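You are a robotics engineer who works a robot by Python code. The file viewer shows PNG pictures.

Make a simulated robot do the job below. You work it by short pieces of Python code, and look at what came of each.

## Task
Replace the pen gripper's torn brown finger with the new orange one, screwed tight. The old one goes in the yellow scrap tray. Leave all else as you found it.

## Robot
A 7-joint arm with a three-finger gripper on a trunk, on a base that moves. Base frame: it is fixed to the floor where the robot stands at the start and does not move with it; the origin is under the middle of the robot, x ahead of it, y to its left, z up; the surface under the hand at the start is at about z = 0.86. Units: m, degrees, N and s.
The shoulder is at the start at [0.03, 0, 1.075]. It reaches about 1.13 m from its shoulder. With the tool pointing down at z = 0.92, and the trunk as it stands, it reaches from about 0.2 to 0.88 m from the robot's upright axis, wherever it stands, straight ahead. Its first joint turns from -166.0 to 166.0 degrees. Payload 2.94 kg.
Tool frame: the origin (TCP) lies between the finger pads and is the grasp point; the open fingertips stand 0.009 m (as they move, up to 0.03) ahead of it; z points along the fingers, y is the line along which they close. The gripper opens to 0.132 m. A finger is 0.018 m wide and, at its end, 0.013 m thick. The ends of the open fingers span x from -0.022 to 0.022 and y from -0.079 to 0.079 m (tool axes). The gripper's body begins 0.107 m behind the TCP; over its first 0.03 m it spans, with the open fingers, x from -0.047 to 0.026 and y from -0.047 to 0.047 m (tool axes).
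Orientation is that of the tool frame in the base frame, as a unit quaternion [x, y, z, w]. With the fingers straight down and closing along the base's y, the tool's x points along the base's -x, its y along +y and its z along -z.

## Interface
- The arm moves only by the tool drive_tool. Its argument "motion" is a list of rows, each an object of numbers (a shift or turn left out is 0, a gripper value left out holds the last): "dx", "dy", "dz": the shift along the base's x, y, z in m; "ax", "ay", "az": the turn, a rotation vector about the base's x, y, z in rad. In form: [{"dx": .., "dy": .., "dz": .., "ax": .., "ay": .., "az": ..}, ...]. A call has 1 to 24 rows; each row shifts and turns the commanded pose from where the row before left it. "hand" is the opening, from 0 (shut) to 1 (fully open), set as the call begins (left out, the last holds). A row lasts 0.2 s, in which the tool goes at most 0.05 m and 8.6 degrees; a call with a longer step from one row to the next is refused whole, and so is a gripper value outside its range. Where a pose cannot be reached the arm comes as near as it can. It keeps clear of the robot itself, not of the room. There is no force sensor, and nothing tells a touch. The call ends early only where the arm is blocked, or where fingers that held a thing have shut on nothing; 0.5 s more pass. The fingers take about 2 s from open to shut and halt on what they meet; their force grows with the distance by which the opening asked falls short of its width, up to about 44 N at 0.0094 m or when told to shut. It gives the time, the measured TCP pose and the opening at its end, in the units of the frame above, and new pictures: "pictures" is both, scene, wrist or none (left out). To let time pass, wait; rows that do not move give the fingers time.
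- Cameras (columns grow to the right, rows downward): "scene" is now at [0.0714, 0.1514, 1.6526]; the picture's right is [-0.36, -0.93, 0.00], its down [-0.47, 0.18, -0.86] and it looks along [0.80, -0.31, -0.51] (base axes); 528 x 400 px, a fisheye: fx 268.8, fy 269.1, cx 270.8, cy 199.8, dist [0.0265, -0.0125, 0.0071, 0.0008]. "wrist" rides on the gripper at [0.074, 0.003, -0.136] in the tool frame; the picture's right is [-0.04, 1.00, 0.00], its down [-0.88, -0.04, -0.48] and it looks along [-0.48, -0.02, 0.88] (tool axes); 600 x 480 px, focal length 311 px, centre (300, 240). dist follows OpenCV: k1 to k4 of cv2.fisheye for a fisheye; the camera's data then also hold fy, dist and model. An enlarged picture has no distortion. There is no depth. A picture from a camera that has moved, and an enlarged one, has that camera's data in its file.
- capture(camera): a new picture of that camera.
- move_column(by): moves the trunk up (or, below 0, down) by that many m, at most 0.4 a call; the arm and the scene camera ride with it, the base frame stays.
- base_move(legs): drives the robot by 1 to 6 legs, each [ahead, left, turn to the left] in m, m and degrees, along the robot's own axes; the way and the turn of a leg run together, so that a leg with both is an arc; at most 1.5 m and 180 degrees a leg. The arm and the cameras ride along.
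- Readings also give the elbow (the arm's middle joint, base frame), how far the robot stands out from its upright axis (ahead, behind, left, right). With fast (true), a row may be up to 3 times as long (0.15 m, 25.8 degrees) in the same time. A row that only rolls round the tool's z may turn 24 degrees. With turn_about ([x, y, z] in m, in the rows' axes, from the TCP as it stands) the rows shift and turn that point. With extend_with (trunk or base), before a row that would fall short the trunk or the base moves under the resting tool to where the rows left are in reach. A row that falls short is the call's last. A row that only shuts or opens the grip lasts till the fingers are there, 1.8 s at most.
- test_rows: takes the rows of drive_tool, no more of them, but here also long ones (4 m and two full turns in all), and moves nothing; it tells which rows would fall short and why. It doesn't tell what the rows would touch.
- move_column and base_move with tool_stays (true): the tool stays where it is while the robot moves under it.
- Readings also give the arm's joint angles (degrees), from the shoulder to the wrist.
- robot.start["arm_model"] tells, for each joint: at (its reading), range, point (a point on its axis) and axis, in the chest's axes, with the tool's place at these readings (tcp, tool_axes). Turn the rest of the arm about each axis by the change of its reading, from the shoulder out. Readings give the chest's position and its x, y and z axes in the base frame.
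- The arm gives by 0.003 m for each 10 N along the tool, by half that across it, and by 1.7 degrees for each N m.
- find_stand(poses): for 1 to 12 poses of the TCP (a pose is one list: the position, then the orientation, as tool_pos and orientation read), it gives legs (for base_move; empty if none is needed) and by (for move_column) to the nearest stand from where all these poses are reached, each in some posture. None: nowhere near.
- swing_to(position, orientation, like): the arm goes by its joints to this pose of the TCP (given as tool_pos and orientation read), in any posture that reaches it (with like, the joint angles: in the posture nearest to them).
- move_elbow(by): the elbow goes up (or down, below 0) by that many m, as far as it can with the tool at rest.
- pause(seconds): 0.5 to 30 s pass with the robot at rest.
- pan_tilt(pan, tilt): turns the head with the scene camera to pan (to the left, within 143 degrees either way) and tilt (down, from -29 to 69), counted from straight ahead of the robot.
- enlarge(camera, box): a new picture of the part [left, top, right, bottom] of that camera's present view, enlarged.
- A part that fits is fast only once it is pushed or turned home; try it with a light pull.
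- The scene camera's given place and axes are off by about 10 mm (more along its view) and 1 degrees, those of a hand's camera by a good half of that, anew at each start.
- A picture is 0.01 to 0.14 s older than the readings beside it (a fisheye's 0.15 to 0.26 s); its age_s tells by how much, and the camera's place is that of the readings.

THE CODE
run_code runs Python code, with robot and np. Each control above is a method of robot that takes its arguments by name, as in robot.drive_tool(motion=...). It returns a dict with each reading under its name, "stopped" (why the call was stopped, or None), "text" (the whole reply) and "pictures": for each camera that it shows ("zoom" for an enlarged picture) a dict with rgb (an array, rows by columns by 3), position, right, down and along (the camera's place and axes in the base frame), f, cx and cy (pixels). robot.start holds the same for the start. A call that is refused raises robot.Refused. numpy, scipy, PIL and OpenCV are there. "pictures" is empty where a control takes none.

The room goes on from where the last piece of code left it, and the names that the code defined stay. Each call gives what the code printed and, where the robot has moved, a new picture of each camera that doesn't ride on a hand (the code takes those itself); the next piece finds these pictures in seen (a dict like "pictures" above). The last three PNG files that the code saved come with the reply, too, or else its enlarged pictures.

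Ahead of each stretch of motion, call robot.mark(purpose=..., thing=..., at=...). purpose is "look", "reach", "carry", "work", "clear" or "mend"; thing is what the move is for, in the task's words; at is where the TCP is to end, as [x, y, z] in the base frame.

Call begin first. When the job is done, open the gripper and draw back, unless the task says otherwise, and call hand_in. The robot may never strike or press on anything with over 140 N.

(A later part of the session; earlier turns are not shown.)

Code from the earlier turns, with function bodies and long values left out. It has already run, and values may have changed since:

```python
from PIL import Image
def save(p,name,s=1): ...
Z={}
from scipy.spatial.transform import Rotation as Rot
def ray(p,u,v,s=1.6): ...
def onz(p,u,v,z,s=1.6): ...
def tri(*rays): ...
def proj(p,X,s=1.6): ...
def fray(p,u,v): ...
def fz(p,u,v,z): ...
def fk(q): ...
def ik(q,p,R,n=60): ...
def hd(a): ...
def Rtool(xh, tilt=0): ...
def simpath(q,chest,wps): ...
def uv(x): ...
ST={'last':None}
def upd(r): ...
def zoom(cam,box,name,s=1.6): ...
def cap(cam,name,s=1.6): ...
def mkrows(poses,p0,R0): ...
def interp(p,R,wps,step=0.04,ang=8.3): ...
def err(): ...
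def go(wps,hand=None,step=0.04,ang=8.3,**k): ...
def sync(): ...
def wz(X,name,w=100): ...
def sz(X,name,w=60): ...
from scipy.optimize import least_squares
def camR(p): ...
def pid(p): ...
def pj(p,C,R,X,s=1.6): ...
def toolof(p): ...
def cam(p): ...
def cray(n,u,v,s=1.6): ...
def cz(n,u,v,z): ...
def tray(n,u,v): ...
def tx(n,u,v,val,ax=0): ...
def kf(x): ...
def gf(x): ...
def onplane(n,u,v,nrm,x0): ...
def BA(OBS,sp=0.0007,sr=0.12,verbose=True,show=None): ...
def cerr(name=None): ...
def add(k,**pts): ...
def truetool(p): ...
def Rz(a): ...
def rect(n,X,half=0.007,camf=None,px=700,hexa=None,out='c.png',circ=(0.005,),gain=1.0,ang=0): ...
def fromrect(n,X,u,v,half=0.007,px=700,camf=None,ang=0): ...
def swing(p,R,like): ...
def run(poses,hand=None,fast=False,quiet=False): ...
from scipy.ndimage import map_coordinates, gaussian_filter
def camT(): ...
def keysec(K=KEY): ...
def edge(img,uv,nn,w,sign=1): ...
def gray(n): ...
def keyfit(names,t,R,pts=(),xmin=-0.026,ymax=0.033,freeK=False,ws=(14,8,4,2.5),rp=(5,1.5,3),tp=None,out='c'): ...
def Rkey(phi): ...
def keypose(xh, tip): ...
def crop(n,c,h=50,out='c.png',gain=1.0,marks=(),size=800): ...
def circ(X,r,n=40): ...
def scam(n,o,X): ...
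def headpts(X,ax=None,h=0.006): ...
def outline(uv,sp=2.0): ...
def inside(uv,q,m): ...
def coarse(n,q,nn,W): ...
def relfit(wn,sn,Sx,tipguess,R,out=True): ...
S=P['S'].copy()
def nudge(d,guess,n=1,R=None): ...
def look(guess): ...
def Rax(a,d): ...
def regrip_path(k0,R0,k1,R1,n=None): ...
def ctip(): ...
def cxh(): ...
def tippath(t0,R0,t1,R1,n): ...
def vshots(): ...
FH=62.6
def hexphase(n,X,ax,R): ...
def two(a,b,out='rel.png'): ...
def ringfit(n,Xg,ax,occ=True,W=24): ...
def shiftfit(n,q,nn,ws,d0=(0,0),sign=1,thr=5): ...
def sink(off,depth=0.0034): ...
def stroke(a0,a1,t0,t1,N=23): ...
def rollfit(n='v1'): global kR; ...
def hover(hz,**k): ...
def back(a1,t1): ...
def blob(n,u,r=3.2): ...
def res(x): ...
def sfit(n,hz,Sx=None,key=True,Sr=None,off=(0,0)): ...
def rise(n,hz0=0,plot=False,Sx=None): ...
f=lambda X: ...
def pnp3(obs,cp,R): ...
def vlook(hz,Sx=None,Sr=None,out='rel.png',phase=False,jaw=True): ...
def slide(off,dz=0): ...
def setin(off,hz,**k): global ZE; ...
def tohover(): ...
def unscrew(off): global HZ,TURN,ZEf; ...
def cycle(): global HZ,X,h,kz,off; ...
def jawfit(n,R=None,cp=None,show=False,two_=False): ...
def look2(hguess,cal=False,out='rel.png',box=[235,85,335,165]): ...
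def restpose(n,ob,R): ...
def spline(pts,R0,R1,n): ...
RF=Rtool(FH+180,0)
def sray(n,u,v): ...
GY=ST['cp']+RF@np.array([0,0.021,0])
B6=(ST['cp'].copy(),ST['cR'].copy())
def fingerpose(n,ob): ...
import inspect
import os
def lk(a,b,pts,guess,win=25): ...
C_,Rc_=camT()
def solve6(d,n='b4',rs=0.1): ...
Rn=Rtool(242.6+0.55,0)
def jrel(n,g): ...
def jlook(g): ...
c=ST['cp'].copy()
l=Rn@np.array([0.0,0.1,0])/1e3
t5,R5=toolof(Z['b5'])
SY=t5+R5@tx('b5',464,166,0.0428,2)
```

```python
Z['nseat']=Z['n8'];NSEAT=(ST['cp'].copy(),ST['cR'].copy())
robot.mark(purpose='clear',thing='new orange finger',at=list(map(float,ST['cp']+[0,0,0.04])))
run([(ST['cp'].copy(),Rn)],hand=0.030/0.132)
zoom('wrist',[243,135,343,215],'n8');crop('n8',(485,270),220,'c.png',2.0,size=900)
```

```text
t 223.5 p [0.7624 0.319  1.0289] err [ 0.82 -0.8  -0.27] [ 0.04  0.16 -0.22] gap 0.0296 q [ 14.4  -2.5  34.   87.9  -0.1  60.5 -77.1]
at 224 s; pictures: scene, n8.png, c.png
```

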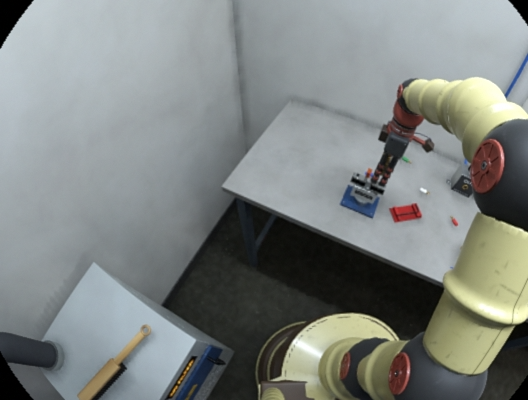

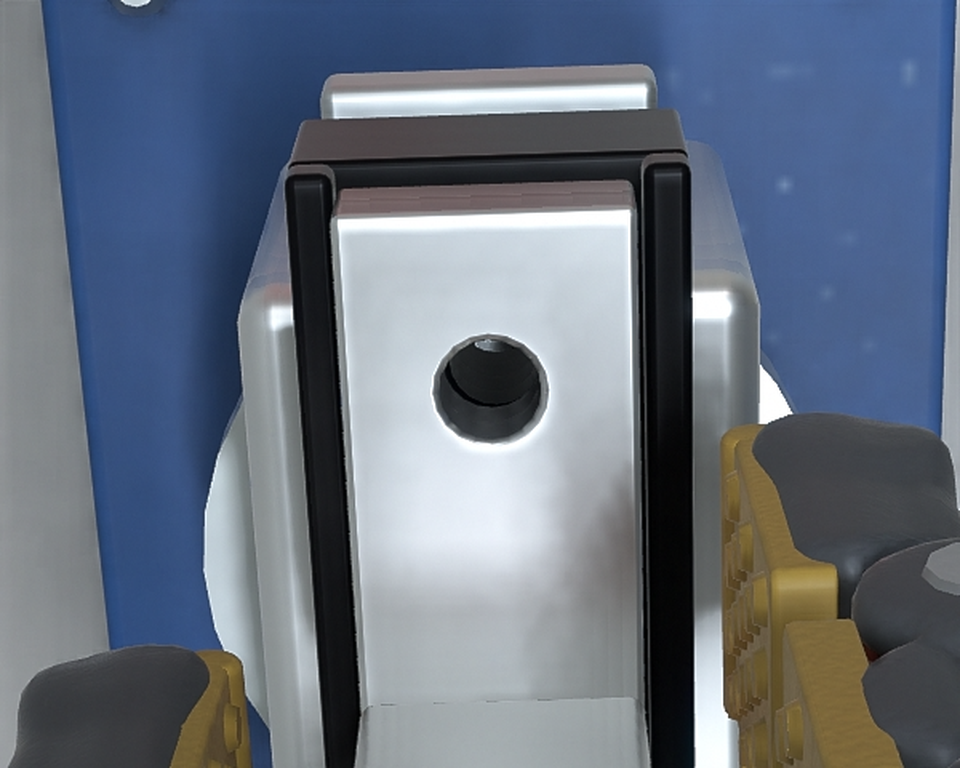

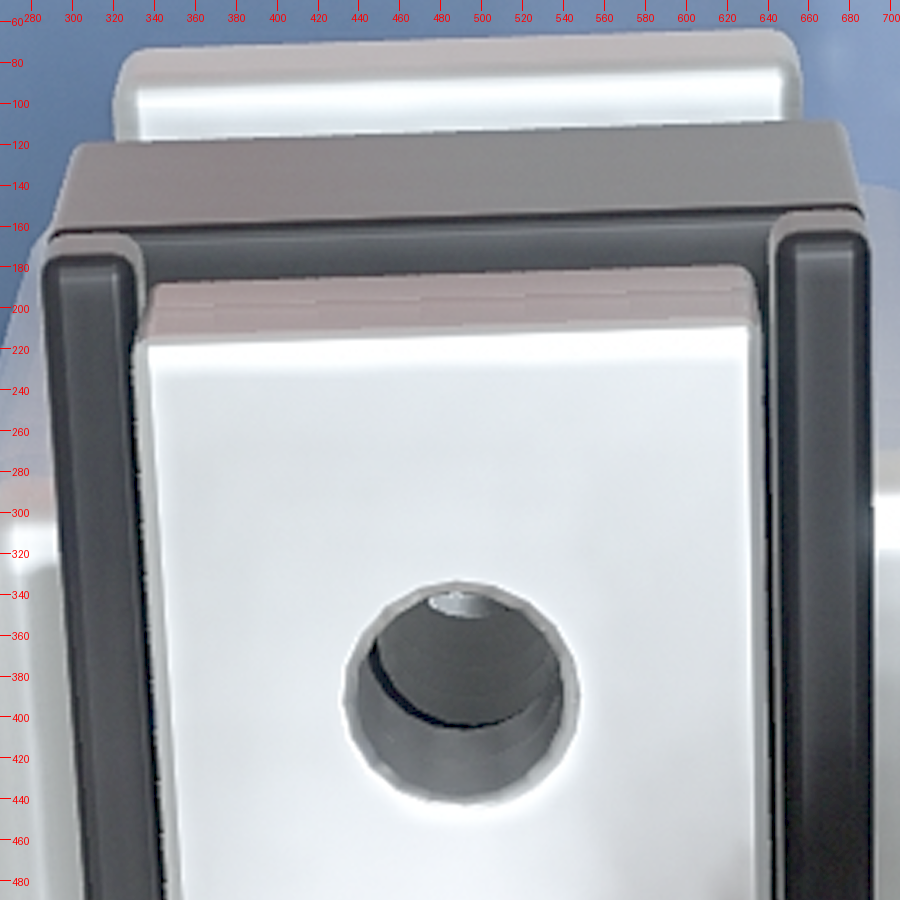

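```python
Z['nfree']=Z['n8']
c=ST['cp'].copy();HV=SY-RF@np.array([-0.0095,0,0.056])
robot.mark(purpose='reach',thing='screw, still standing in the old finger',at=list(map(float,SY-RF@np.array([-0.0065,0,0.020]))))
pts=[c+[0,0,0.022],c+[-0.012,-0.022,0.048],c*0.55+HV*0.45+[0,0,0.085],HV+[0.006,0.006,0.055],HV]
path=[(c+[0,0,0.007],Rn),(c+[0,0,0.022],Rn)]+spline(pts,Rn,RF,17)
print(np.round([p for p,R in path],3)); print(max(np.linalg.norm(np.diff([p for p,R in path],axis=0),axis=1)))
run(path);cap('wrist','w');zoom('wrist',[235,150,365,254],'s1');sz(SY+[0,0,0.015],'ss',60)
```

```text
[[ 0.762  0.32   1.036]
 [ 0.762  0.32   1.051]
 [ 0.756  0.309  1.065]
 [ 0.748  0.295  1.079]
 [ 0.737  0.277  1.09 ]
 [ 0.721  0.255  1.094]
 [ 0.702  0.228  1.092]
 [ 0.679  0.197  1.085]
 [ 0.652  0.162  1.075]
 [ 0.625  0.123  1.067]
 [ 0.597  0.084  1.061]
 [ 0.572  0.046  1.056]
 [ 0.549  0.012  1.048]
 [ 0.531 -0.015  1.036]
 [ 0.517 -0.035  1.02 ]
 [ 0.509 -0.048  0.999]
 [ 0.504 -0.054  0.977]
 [ 0.502 -0.056  0.954]
 [ 0.5   -0.057  0.936]]
0.04863567079255525
t 227.9 p [ 0.4988 -0.0562  0.9358] err [-1.47  0.45  0.19] [0.   0.   0.33] gap 0.0296 q [  64.3    6.6   36.7   85.2    0.1   51.3 -127.1]
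at 228 s; pictures: scene, w.png, s1.png, ss.png
```

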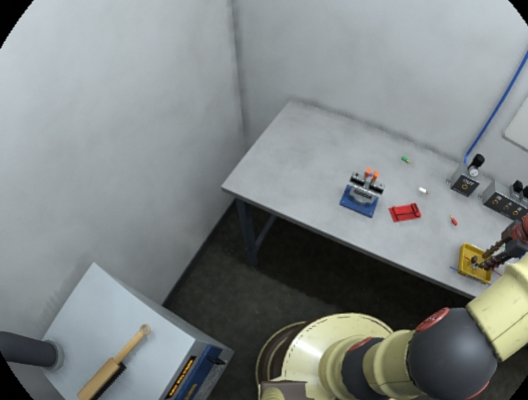

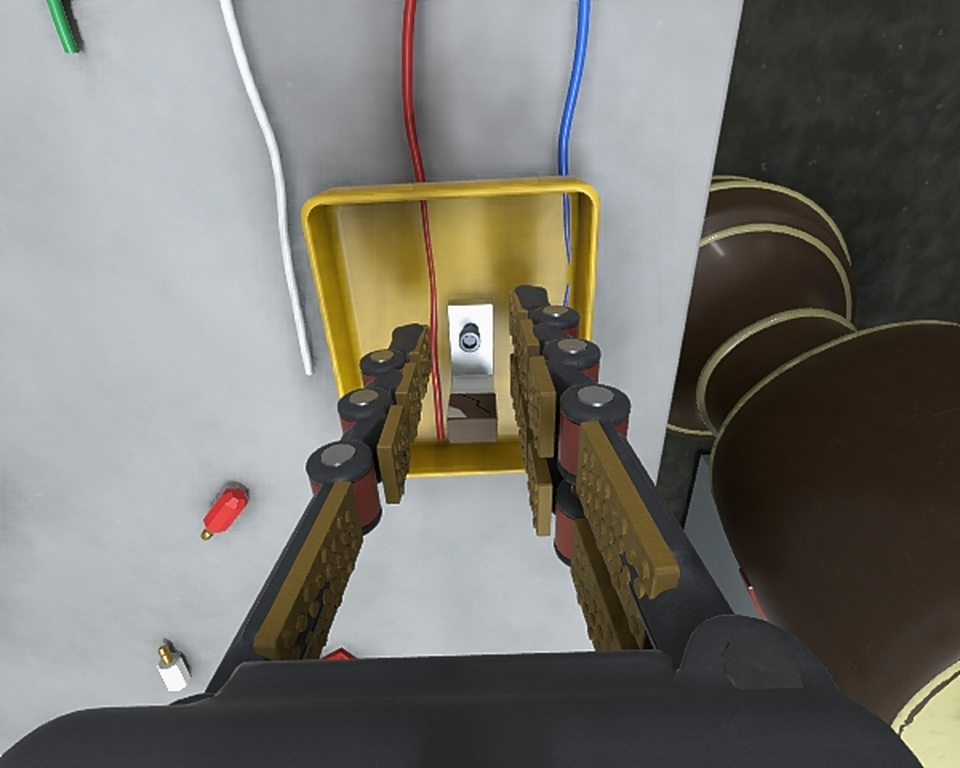

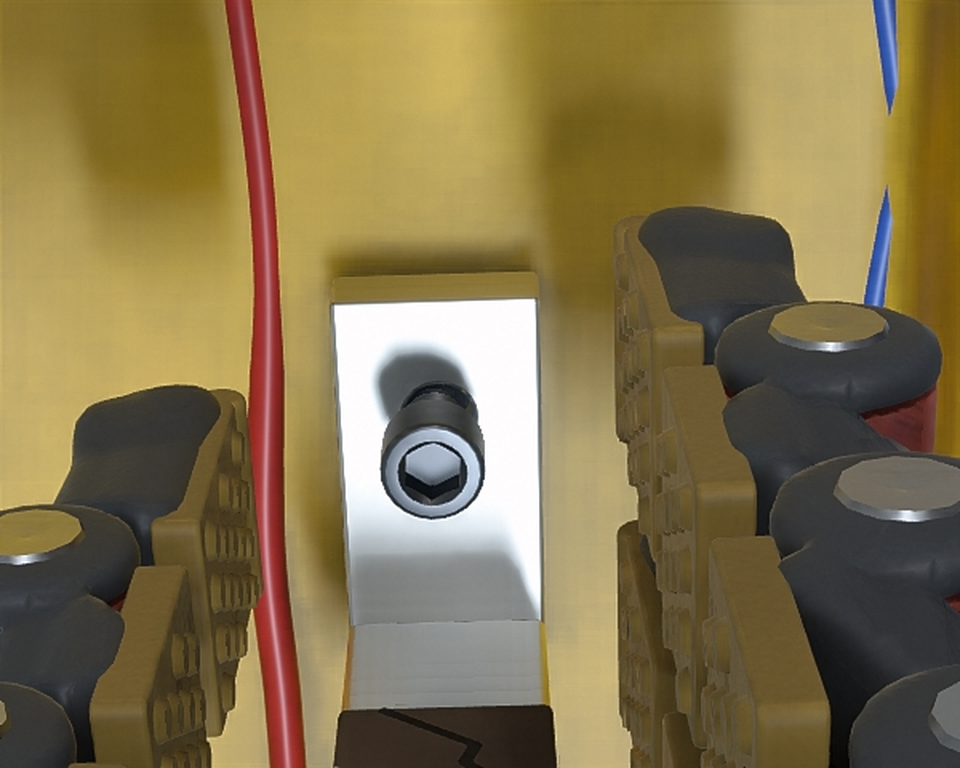

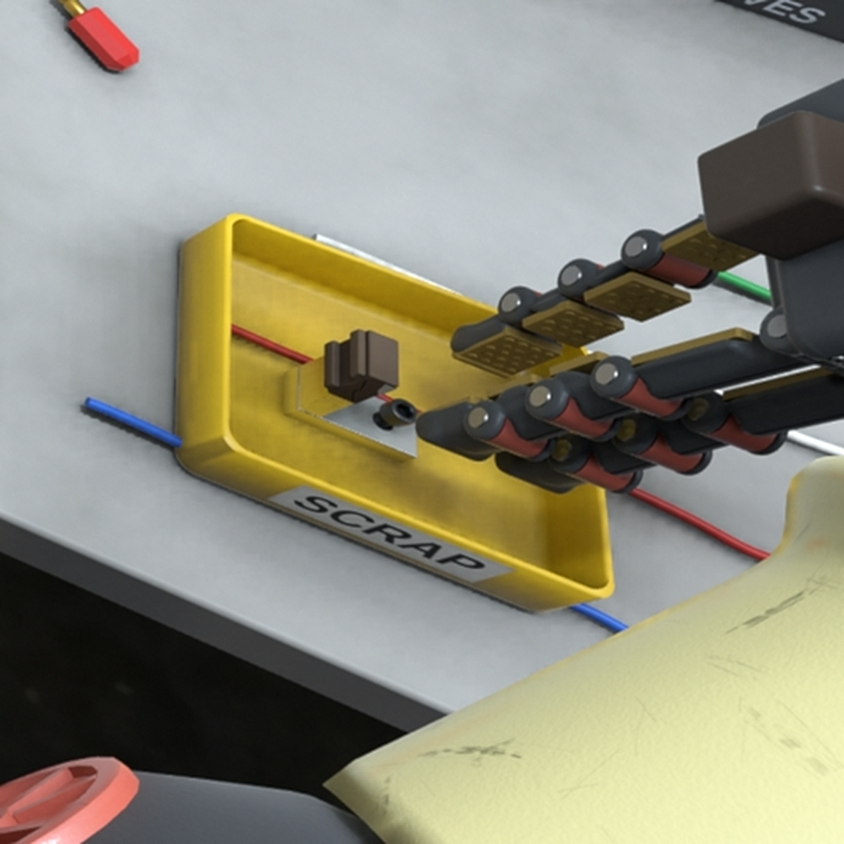

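```python
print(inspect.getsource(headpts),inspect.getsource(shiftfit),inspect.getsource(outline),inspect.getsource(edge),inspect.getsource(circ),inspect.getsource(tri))
def width(n,v,uL,uR,w=4):
    q=(np.array([[uL,y] for y in v]+[[uR,y] for y in v],float)+.5)/1.6-.5
    img=gray(n);out=[]
    for u0,v0 in q:
        xs=np.arange(-w,w+.01,0.1);pr=map_coordinates(img,[np.full_like(xs,v0),u0+xs],order=3);g=np.abs(np.gradient(pr));k=np.argmax(g);out.append((u0+xs[k]+.5)*1.6-.5)
    out=np.array(out).reshape(2,-1);return out.mean(1)
a,b=width('s1',[464,466,468,470],381,485);print(a,b)
for z in (0.054,0.056,0.058):
    print(z,np.round(tx('s1',(a+b)/2,471,z,2)*1e3,2),np.linalg.norm(tx('s1',a,468,z+0.0005,2)-tx('s1',b,468,z+0.0005,2))*1e3, np.linalg.norm(tx('s1',331.5,310,z+0.010,2)-tx('s1',538.5,305,z+0.010,2))*1e3)
for n,u in (('b5',(464,166)),('b6',(448,288)),('s1',(433,471))): print(n,[np.round(cz(n,*u,z)*1e3,1) for z in (0.875,0.8796)])
crop('s1',(435,440),90,'c.png',1.6)
```

```text
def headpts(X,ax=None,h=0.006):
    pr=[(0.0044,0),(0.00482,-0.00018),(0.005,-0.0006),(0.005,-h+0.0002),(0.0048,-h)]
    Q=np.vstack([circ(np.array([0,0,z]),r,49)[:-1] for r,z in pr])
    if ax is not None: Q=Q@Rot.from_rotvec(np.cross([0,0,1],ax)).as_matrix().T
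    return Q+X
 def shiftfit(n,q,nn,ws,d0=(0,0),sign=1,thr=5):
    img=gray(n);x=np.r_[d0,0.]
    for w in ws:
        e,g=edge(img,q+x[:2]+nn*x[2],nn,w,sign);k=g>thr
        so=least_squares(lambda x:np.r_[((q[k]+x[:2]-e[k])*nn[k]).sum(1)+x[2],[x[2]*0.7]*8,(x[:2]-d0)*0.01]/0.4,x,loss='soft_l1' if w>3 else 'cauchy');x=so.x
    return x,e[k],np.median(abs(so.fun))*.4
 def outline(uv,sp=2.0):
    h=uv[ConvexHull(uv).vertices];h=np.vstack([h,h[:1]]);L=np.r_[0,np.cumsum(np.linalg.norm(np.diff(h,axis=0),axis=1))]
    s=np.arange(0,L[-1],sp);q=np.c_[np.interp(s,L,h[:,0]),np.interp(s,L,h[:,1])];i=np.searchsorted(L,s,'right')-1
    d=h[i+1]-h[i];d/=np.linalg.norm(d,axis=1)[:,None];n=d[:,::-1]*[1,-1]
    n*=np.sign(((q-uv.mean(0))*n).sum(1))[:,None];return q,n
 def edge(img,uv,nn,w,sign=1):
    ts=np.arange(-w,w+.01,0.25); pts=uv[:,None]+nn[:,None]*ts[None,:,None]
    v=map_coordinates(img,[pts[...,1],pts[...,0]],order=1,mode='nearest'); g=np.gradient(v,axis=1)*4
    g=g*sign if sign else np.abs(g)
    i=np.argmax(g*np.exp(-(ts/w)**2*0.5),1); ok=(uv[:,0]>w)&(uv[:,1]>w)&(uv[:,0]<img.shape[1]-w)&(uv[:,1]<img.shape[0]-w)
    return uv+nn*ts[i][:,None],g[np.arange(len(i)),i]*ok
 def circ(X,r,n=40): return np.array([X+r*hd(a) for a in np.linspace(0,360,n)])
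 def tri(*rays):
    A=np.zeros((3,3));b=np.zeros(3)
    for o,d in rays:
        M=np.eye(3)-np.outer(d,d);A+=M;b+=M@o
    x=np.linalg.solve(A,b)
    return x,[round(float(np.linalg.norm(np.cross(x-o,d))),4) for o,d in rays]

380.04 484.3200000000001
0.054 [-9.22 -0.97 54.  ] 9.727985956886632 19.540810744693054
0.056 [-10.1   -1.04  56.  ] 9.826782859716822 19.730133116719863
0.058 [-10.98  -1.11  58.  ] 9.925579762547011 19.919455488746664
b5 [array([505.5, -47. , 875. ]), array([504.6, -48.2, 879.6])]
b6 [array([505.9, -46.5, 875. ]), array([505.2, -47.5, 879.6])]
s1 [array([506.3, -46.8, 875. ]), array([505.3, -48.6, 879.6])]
at 228 s; pictures: c.png
```

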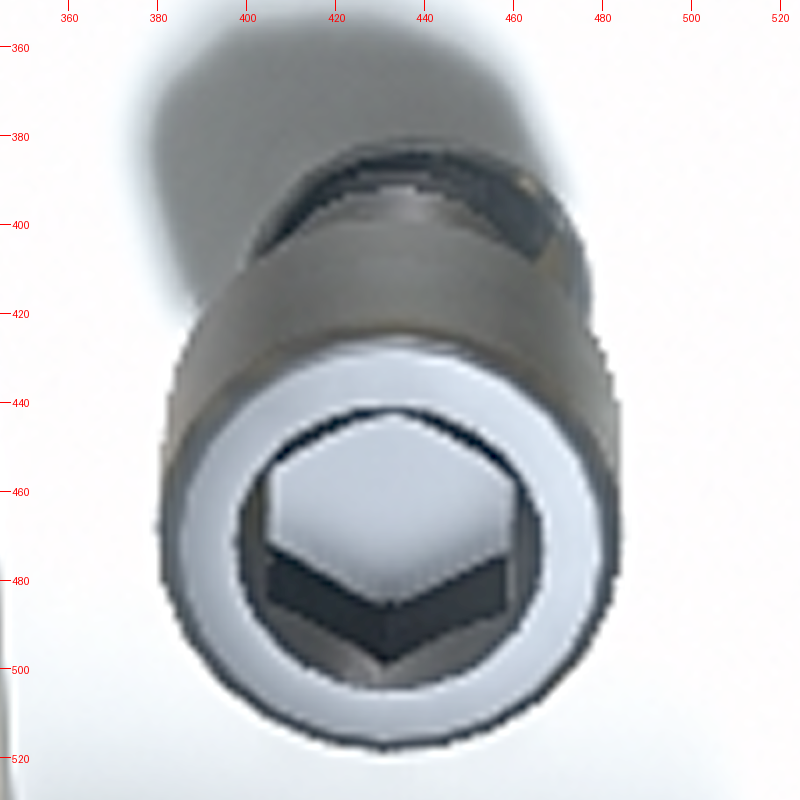

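```python
c=ST['cp'].copy();d=RF@np.array([-3.8,-0.8,35.0])/1e3
run([(c+d*s,RF) for s in (0.15,0.42,0.7,0.9,1)],hand=0.017/0.132)
zoom('wrist',[250,175,350,255],'s2');sz(SY+[0,0,0.005],'ss',60);crop('ss',(422,422),130,'c.png',1.6,size=900);os.remove('ss.png');cerr('s2')
```

```text
t 229.9 p [ 0.5024 -0.0533  0.9008] err [-0.33  0.35  0.19] [0.2  0.12 0.17] gap 0.0164 q [  63.8    8.2   38.5   85.6    0.1   47.6 -126.3]
cam-derived err [-0.17  0.35  1.02] [-0.05  0.03  0.25]
at 230 s; pictures: scene, s2.png, c.png
```

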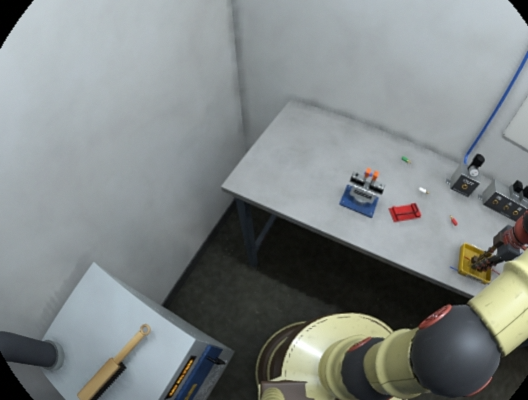

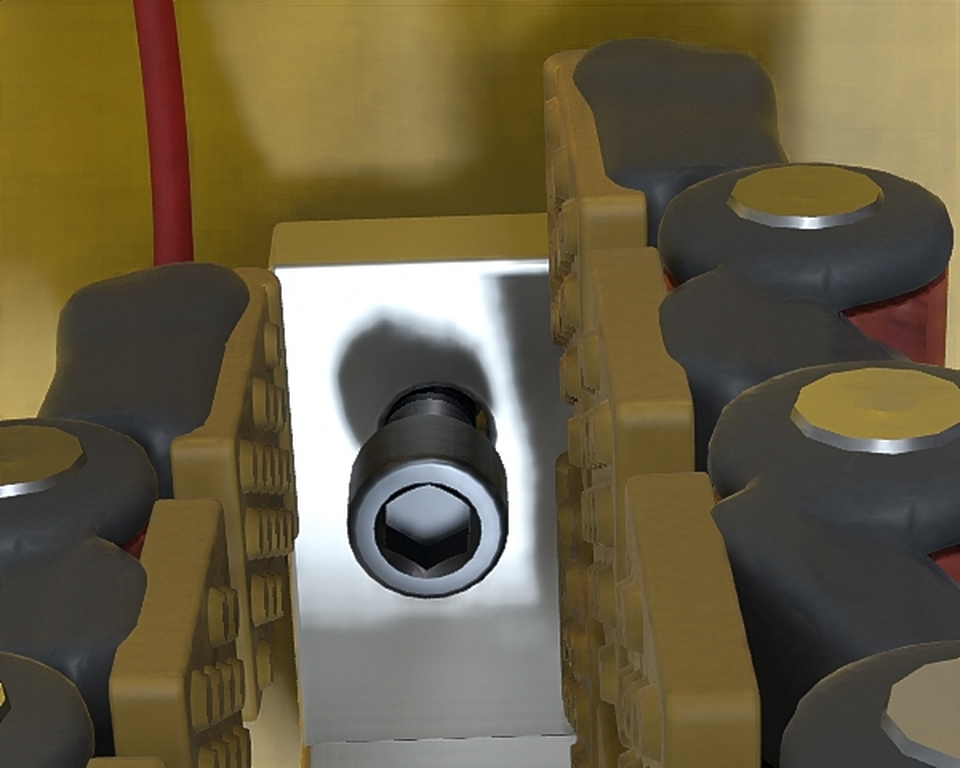

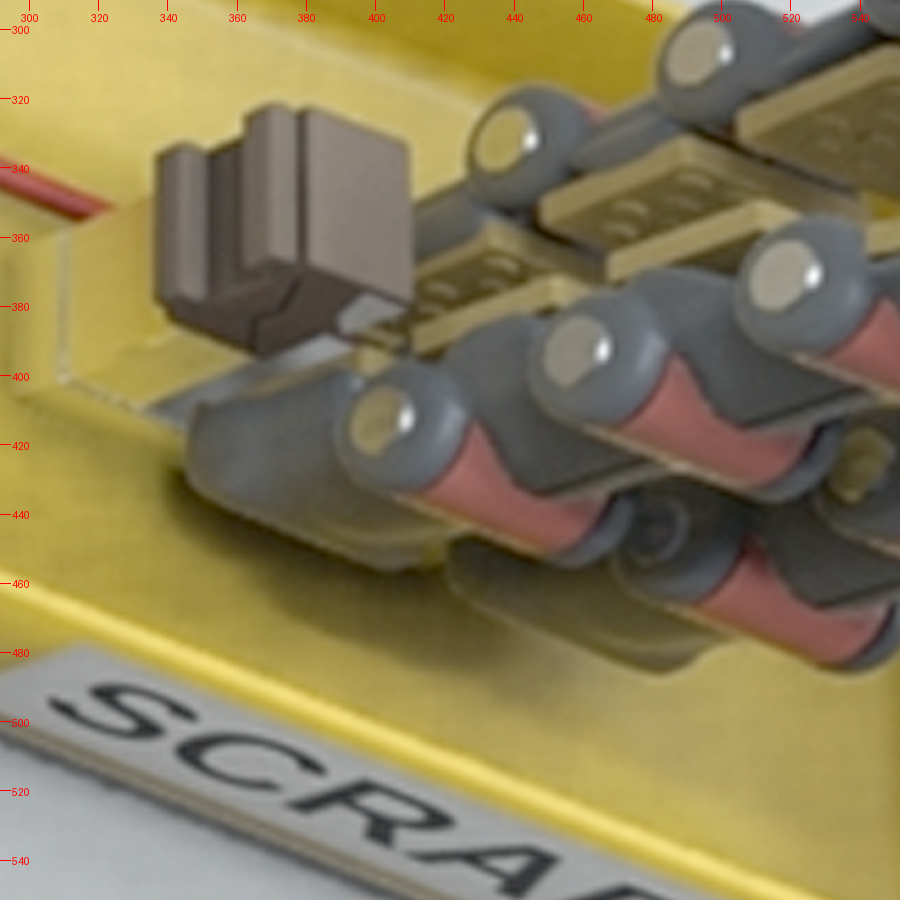

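```python
a2,b2=width('s2',[520,522,524,526],348,509);print(a2,b2)
for z in (0.020,0.022,0.024):
    print(z,np.round(tx('s2',(a2+b2)/2,530,z,2)*1e3,2),np.linalg.norm(tx('s2',a2,523,z+0.0005,2)-tx('s2',b2,523,z+0.0005,2))*1e3)
# pad corners
print('thumb tip +x corner',[np.round(tx('s2',276,272,x)*1e3,1) for x in (0.008,0.009)])
print('thumb pad top +x corner',[np.round(tx('s2',230,437,x)*1e3,1) for x in (0.008,0.009)])
print('thumb pad top -x corner',[np.round(tx('s2',250,720,x)*1e3,1) for x in (-0.008,-0.009)])
print('finger tip corner',[np.round(tx('s2',548,55,x)*1e3,1) for x in (0.021,0.022)])
print('finger2 tip corner',[np.round(tx('s2',558,453,x)*1e3,1) for x in (-0.004,-0.005)])
print('upright base',[np.round(tx('s2',436,738,z,2)*1e3,1) for z in (0.031,0.033)])
```

```text
346.6 508.16
0.02 [-4.74  0.25 20.  ] 9.858783434867659
0.022 [-5.75  0.18 22.  ] 9.97980284203277
0.024 [-6.76  0.11 24.  ] 10.100822249197876
thumb tip +x corner [array([ 8. , -8.6, 31.1]), array([ 9. , -8.4, 28.6])]
thumb pad top +x corner [array([ 8. , -9.9,  7.1]), array([ 9. , -9.7,  4.9])]
thumb pad top -x corner [array([-8. , -9.8,  3.5]), array([ -9. , -10. ,   5.2])]
finger tip corner [array([21. ,  8.7, 31.7]), array([22. ,  8.6, 28.6])]
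finger2 tip corner [array([-4. ,  8.5, 28.6]), array([-5. ,  8.5, 30.7])]
upright base [array([-26. ,  -0.3,  31. ]), array([-27.2,  -0.4,  33. ])]
at 230 s; pictures: none, as the robot has not moved
```

```python
c=ST['cp'].copy();d=RF@np.array([0.6,0.1,1.7])/1e3
run([(c+d,RF),(c+d,RF),(c+d,RF)],hand=0.005/0.132)
zoom('wrist',[250,175,350,255],'s3');cerr('s3')
```

```text
t 230.6 p [ 0.5026 -0.0539  0.8992] err [0.24 0.23 0.29] [0.23 0.28 0.17] gap 0.0098 q [  63.8    8.5   38.5   85.3    0.    47.7 -126.3]
cam-derived err [1.94 0.6  1.67] [0.16 0.15 0.21]
at 231 s; pictures: scene, s3.png
```

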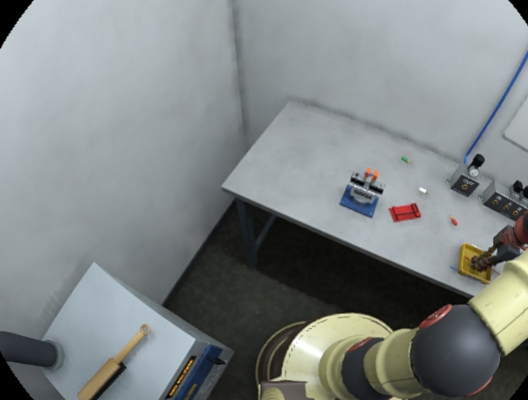

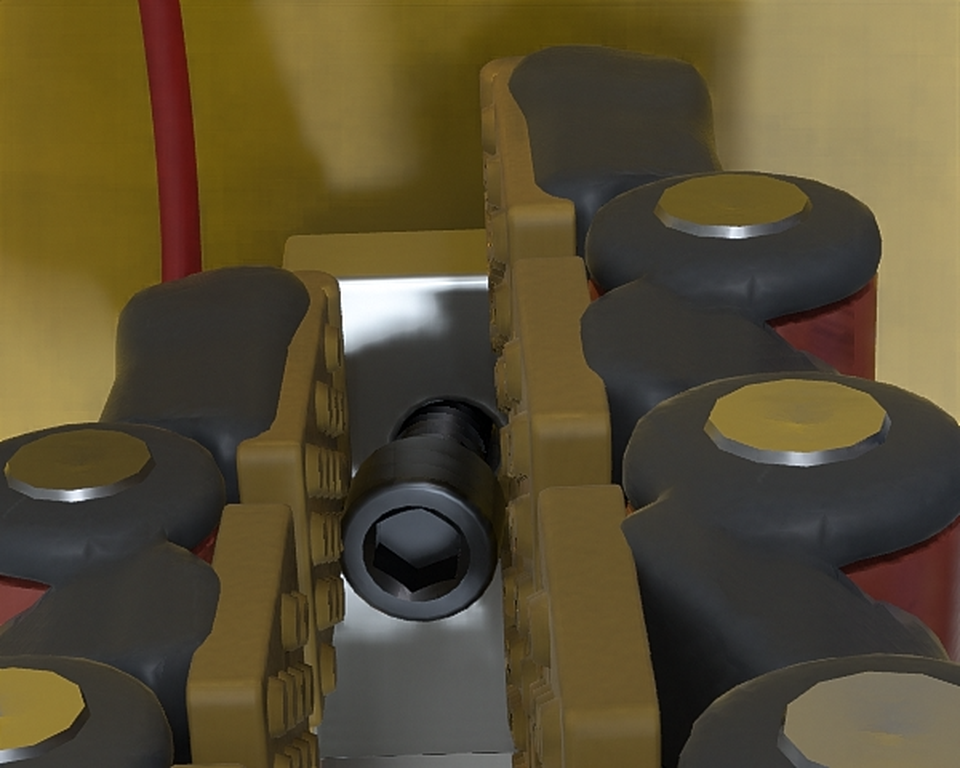

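```python
zoom('wrist',[250,175,350,255],'s3');crop('s3',(430,505),140,'c.png',2.0,size=800)
```

```text
at 231 s; pictures: s3.png, c.png
```

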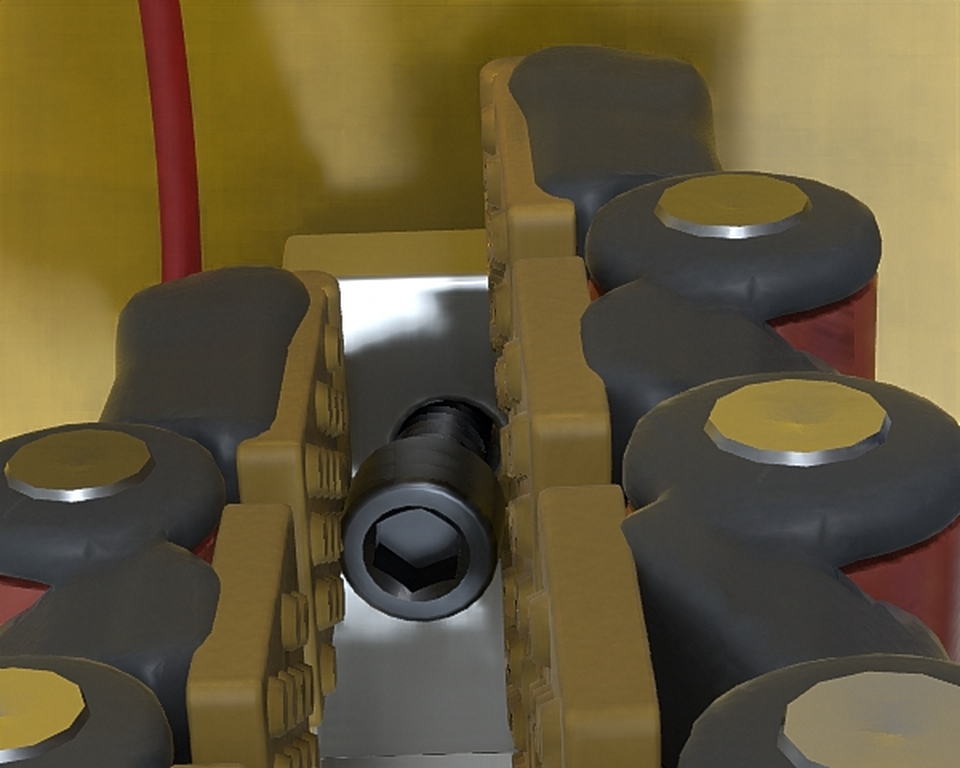

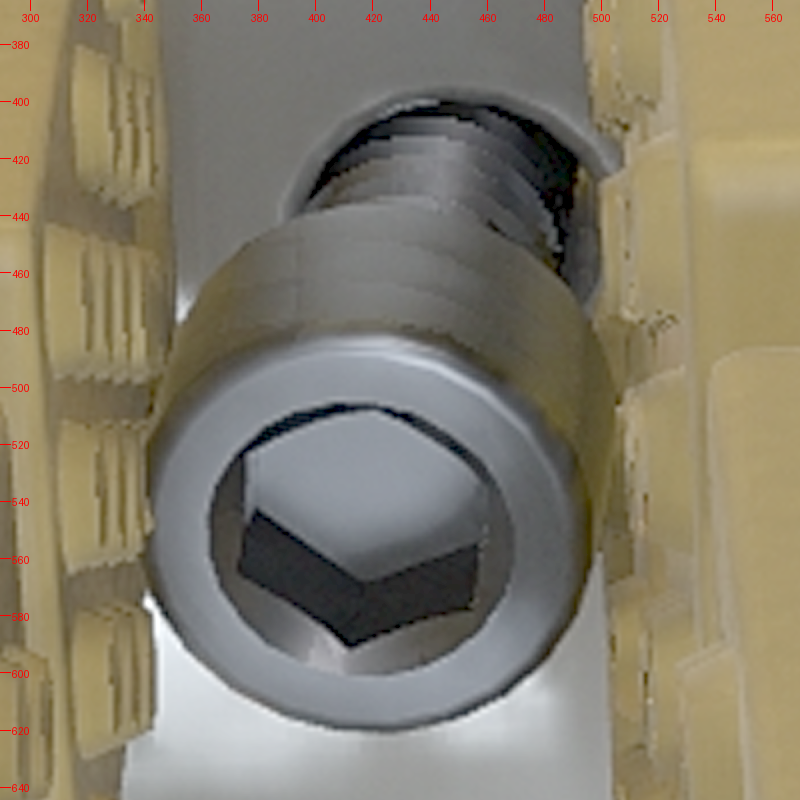

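```python
hT=tx('s3',447,452,0.0306,2);print(hT*1e3,tx('s3',424,540,0.0226,2)*1e3,tx('s3',417,553,0.0206,2)*1e3)
c=ST['cp'].copy();d=RF@np.array([0,hT[1],0])
robot.mark(purpose='mend',thing='screw, gripped askew',at=list(map(float,c+d)))
run([(c,RF),(c+d*0.3,RF),(c+d,RF)],hand=0.013/0.132)
zoom('wrist',[250,175,350,255],'s3');crop('s3',(430,505),140,'c.png',2.0,size=800)
```

```text
[-4.5617  1.4171 30.6   ] [-6.7389 -0.0852 22.6   ] [-6.5971 -0.4882 20.6   ]
t 232.0 p [ 0.5015 -0.0538  0.8999] err [ 0.39 -0.32  0.99] [0.23 0.28 0.17] gap 0.0128 q [  63.9    7.5   40.5   83.9    0.1   48.2 -126.5]
at 232 s; pictures: scene, s3.png, c.png
```

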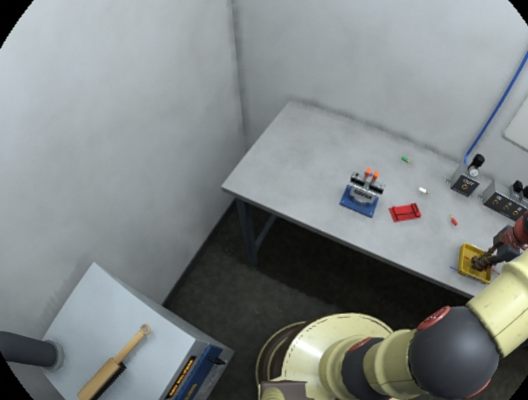

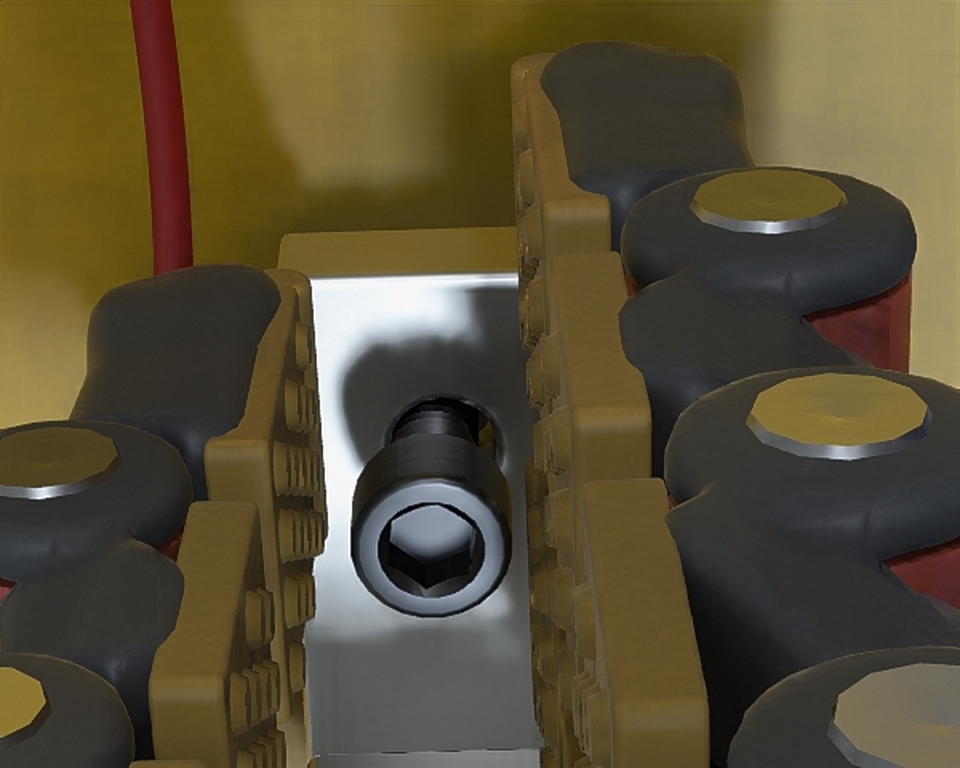

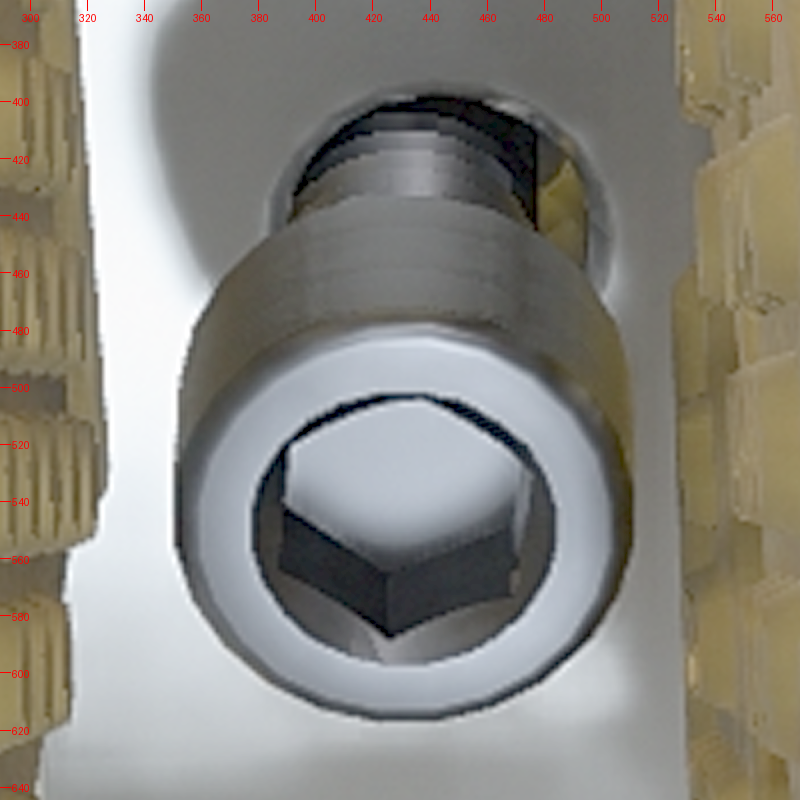

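```python
c=ST['cp'].copy();d=RF@np.array([0,0.0005,0.0002])
run([(c+d,RF)])
zoom('wrist',[250,175,350,255],'s3');crop('s3',(430,505),140,'c.png',2.0,size=800);os.remove('s3.png')
```

```text
t 232.3 p [ 0.5015 -0.0538  0.8999] err [ 0.84 -0.55  1.19] [0.23 0.28 0.17] gap 0.0128 q [  63.9    7.4   40.5   83.9    0.1   48.2 -126.5]
at 232 s; pictures: scene, c.png
```

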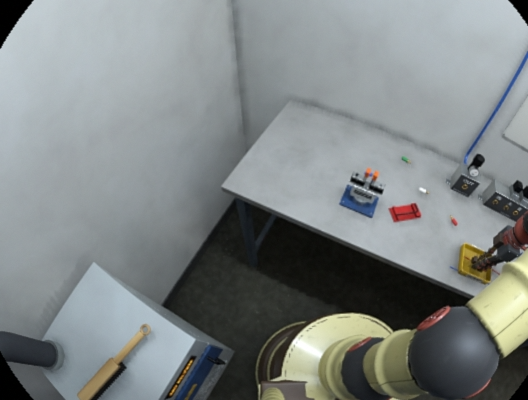

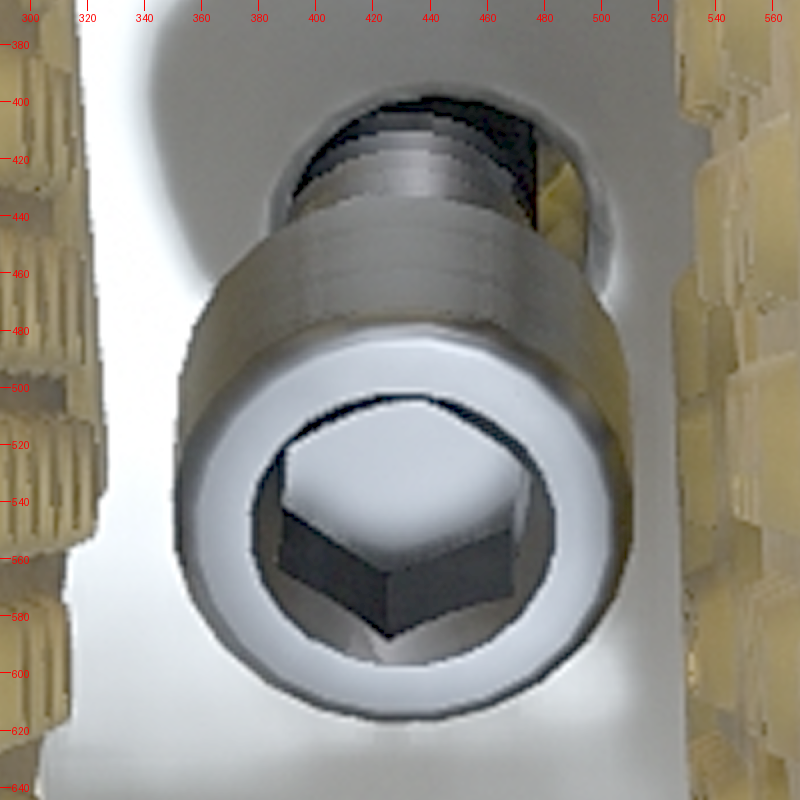

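```python
zoom('wrist',[250,175,350,255],'s4');print(width('s4',[540,542,544],350,511));os.remove('s4.png')
robot.mark(purpose='reach',thing='screw, still standing in the old finger',at=list(map(float,ST['cp'])))
run([(ST['cp'].copy(),RF)],hand=0.004/0.132)
zoom('wrist',[250,175,350,255],'s3');crop('s3',(430,505),140,'c.png',2.0,size=800);os.remove('s3.png')
```

```text
[349.9467 511.32  ]
t 233.3 p [ 0.4999 -0.0542  0.9004] err [-0.76 -0.95  1.69] [0.23 0.28 0.17] gap 0.0094 q [  64.     7.4   40.5   84.     0.    48.2 -126.5]
at 233 s; pictures: scene, c.png
```

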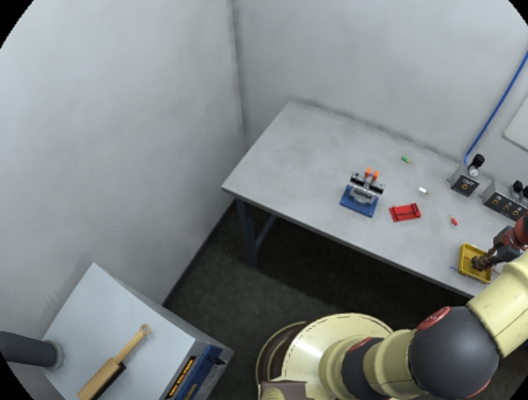

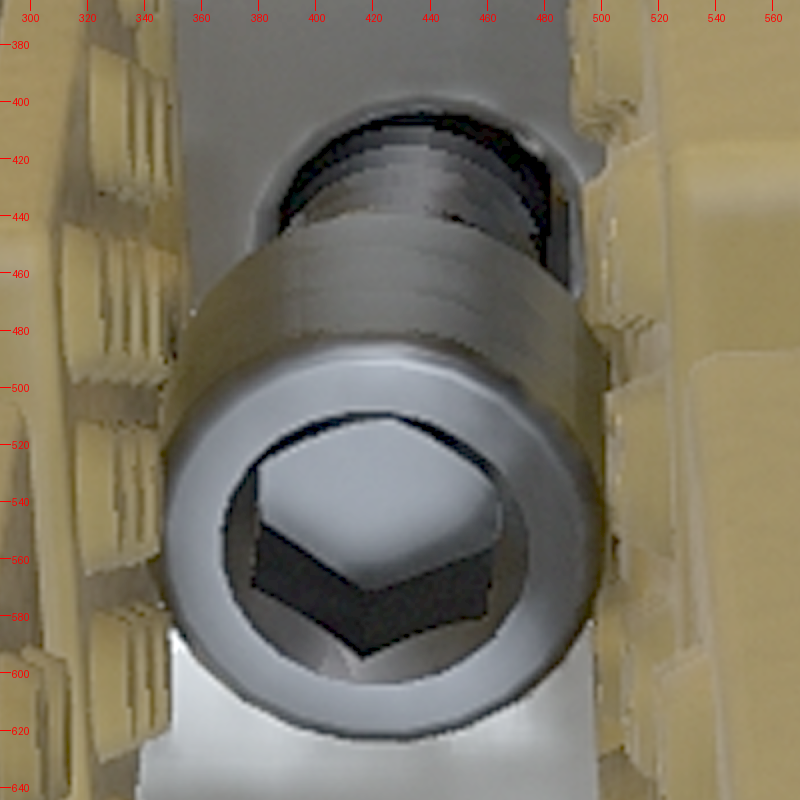

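```python
c=ST['cp'].copy();PICKS=c.copy()
robot.mark(purpose='carry',thing='screw, into the new finger',at=list(map(float,S+[0,0,0.004]-Rtool(284,0)@np.array([-0.0066,0,0.0206]))))
run([(c+RF@np.array([0,-0.0001,-0.003]),RF),(c+RF@np.array([0,-0.0003,-0.009]),RF),(c+RF@np.array([0.001,-0.0003,-0.020]),RF),(c+RF@np.array([0.002,-0.0003,-0.032]),RF)])
zoom('wrist',[250,175,350,255],'s4');crop('s4',(430,490),150,'c.png',2.0,size=800);sz(SY+[0,0,0.025],'ss',60)
```

```text
t 234.5 p [ 0.5006 -0.0559  0.9308] err [ 0.59 -0.74  0.09] [0.23 0.28 0.17] gap 0.0094 q [  64.1    5.9   38.7   83.9    0.1   51.5 -126.7]
at 234 s; pictures: scene, s4.png, c.png, ss.png
```

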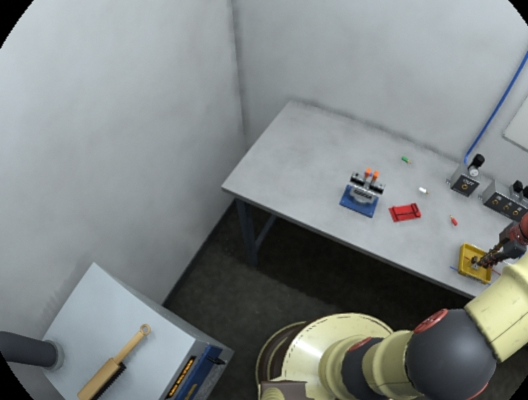

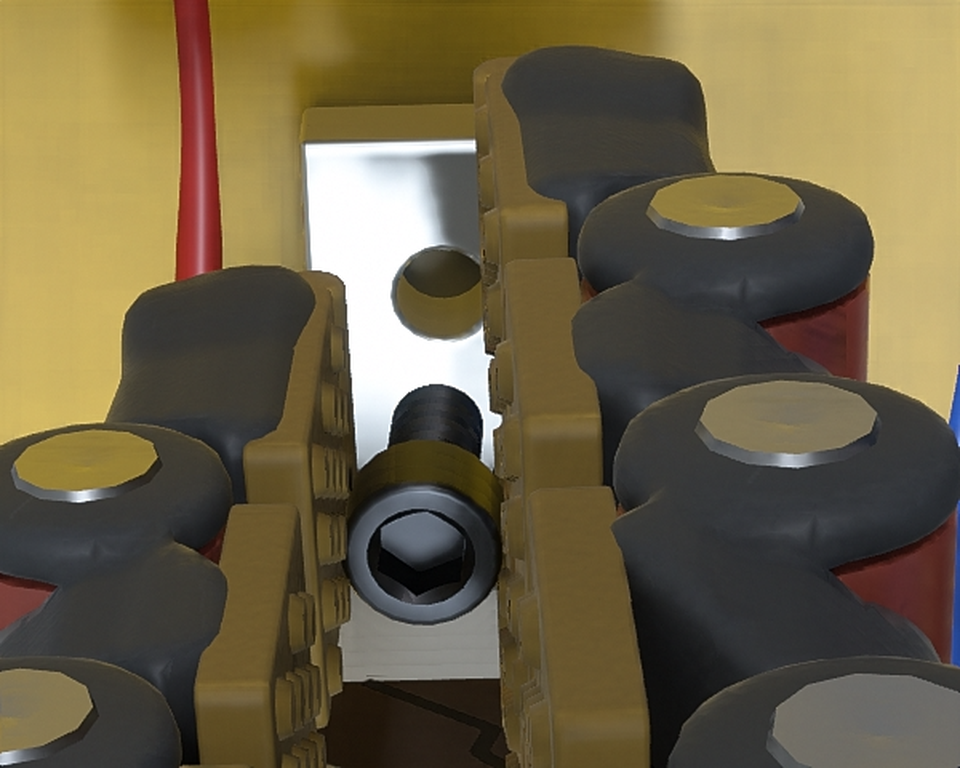

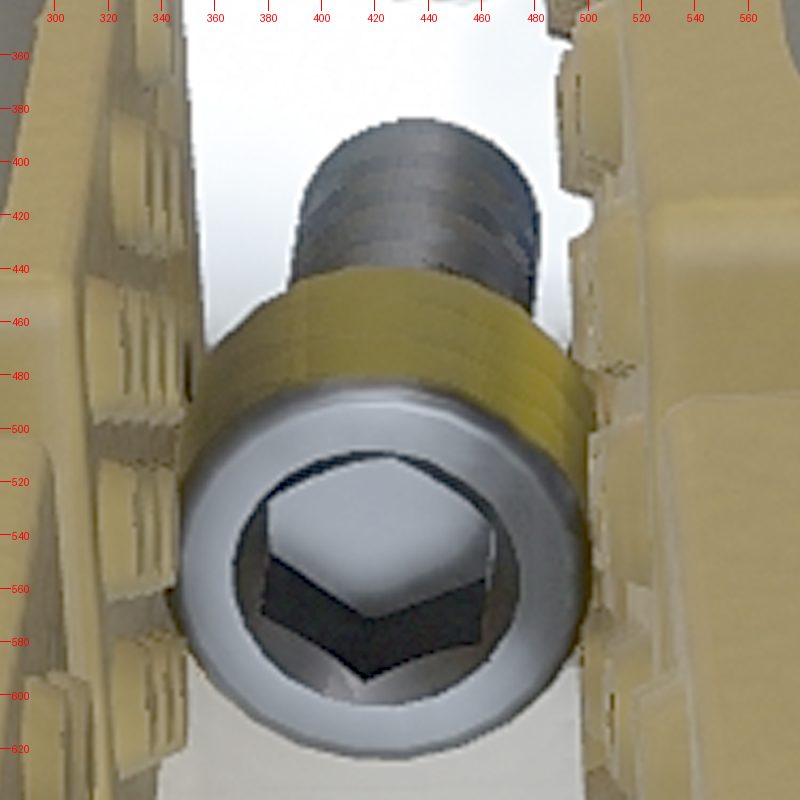

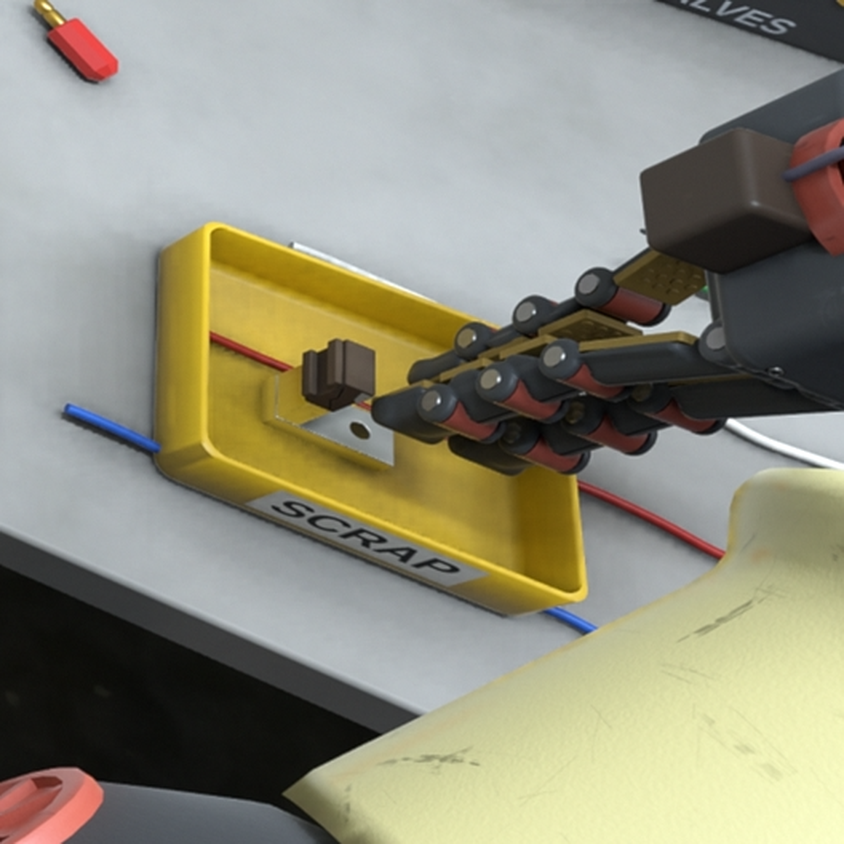

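```python
def screwfit(n,x0,L=0.018,shank=True,out='c.png',zp=0.001):
    p=Z[n];img=gray(n);x=np.array(x0,float);z0=x[2]
    def fr(x):
        a=np.array([x[3],x[4],1.]);a/=np.linalg.norm(a);return x[:3],Rot.align_vectors([a],[[0,0,1]])[0].as_matrix()
    def f(x,Q): t,R=fr(x);return pj(p,C_,Rc_,t+Q@R.T,1)
    arc=lambda r,z,a0,a1,m:(np.array([hd(a)*r+[0,0,z] for a in np.linspace(a0,a1,m)]),np.array([hd(a) for a in np.linspace(a0,a1,m)]))
    parts=[arc(0.00325,0,0,354,60),arc(0.0049,0.0003,135,225,25),arc(0.005,0.0058,42,62,8),arc(0.005,0.0058,-62,-42,8)]
    if shank: parts+=[arc(0.00295,L-0.0005,-85,85,40)]+[arc(0.00295,z,-90,90,2) for z in np.linspace(L-0.004,L-0.001,6)]
    Q=np.vstack([a for a,b in parts]);N=np.vstack([b for a,b in parts]);ring=np.arange(len(Q))<60
    for w in (8,4,2):
        q=f(x,Q);nn=f(x,Q+N*1e-4)-q;nn/=np.linalg.norm(nn,axis=1)[:,None];e,g=edge(img,q,nn,w);k=g>3
        so=least_squares(lambda y:np.r_[((f(y,Q[k]+N[k]*ring[k,None]*y[5])-e[k])*nn[k]).sum(1)/0.4,(y[2]-z0)/zp*3,y[5]/1e-4],np.r_[x[:5],0],loss='soft_l1',x_scale=[1e-3]*3+[.02,.02,1e-4]);x=so.x
    t,R=fr(x);print('top',np.round(t*1e3,2),'lean deg',np.round(np.degrees(x[3:5]),2),'dr',round(x[5]*1e3,2),'med',round(np.median(abs(so.fun))*.4,2),'cost',round(so.cost,1))
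    if out: crop(n,(f(x,np.array([[0,0,0.008]]))+.5)*1.6,150,out,2.0,list((f(x,Q)[::2]+.5)*1.6-.5))
    return t,R[:,2]
for L in (0.016,0.020,0.018): sT,sA=screwfit('s4',[-0.0067,-0.0003,0.0206,0.03+(0.018-L)*25,0.07],L)
```

```text
top [-3.68 -0.07 14.35] lean deg [5.23 3.6 ] dr 0.02 med 0.29 cost 126.7
top [-5.78 -0.2  18.55] lean deg [-0.65  2.53] dr 0.01 med 0.24 cost 71.0
top [-5.33 -0.18 17.58] lean deg [2.22 3.04] dr 0.03 med 0.21 cost 51.1
at 234 s; pictures: c.png
```

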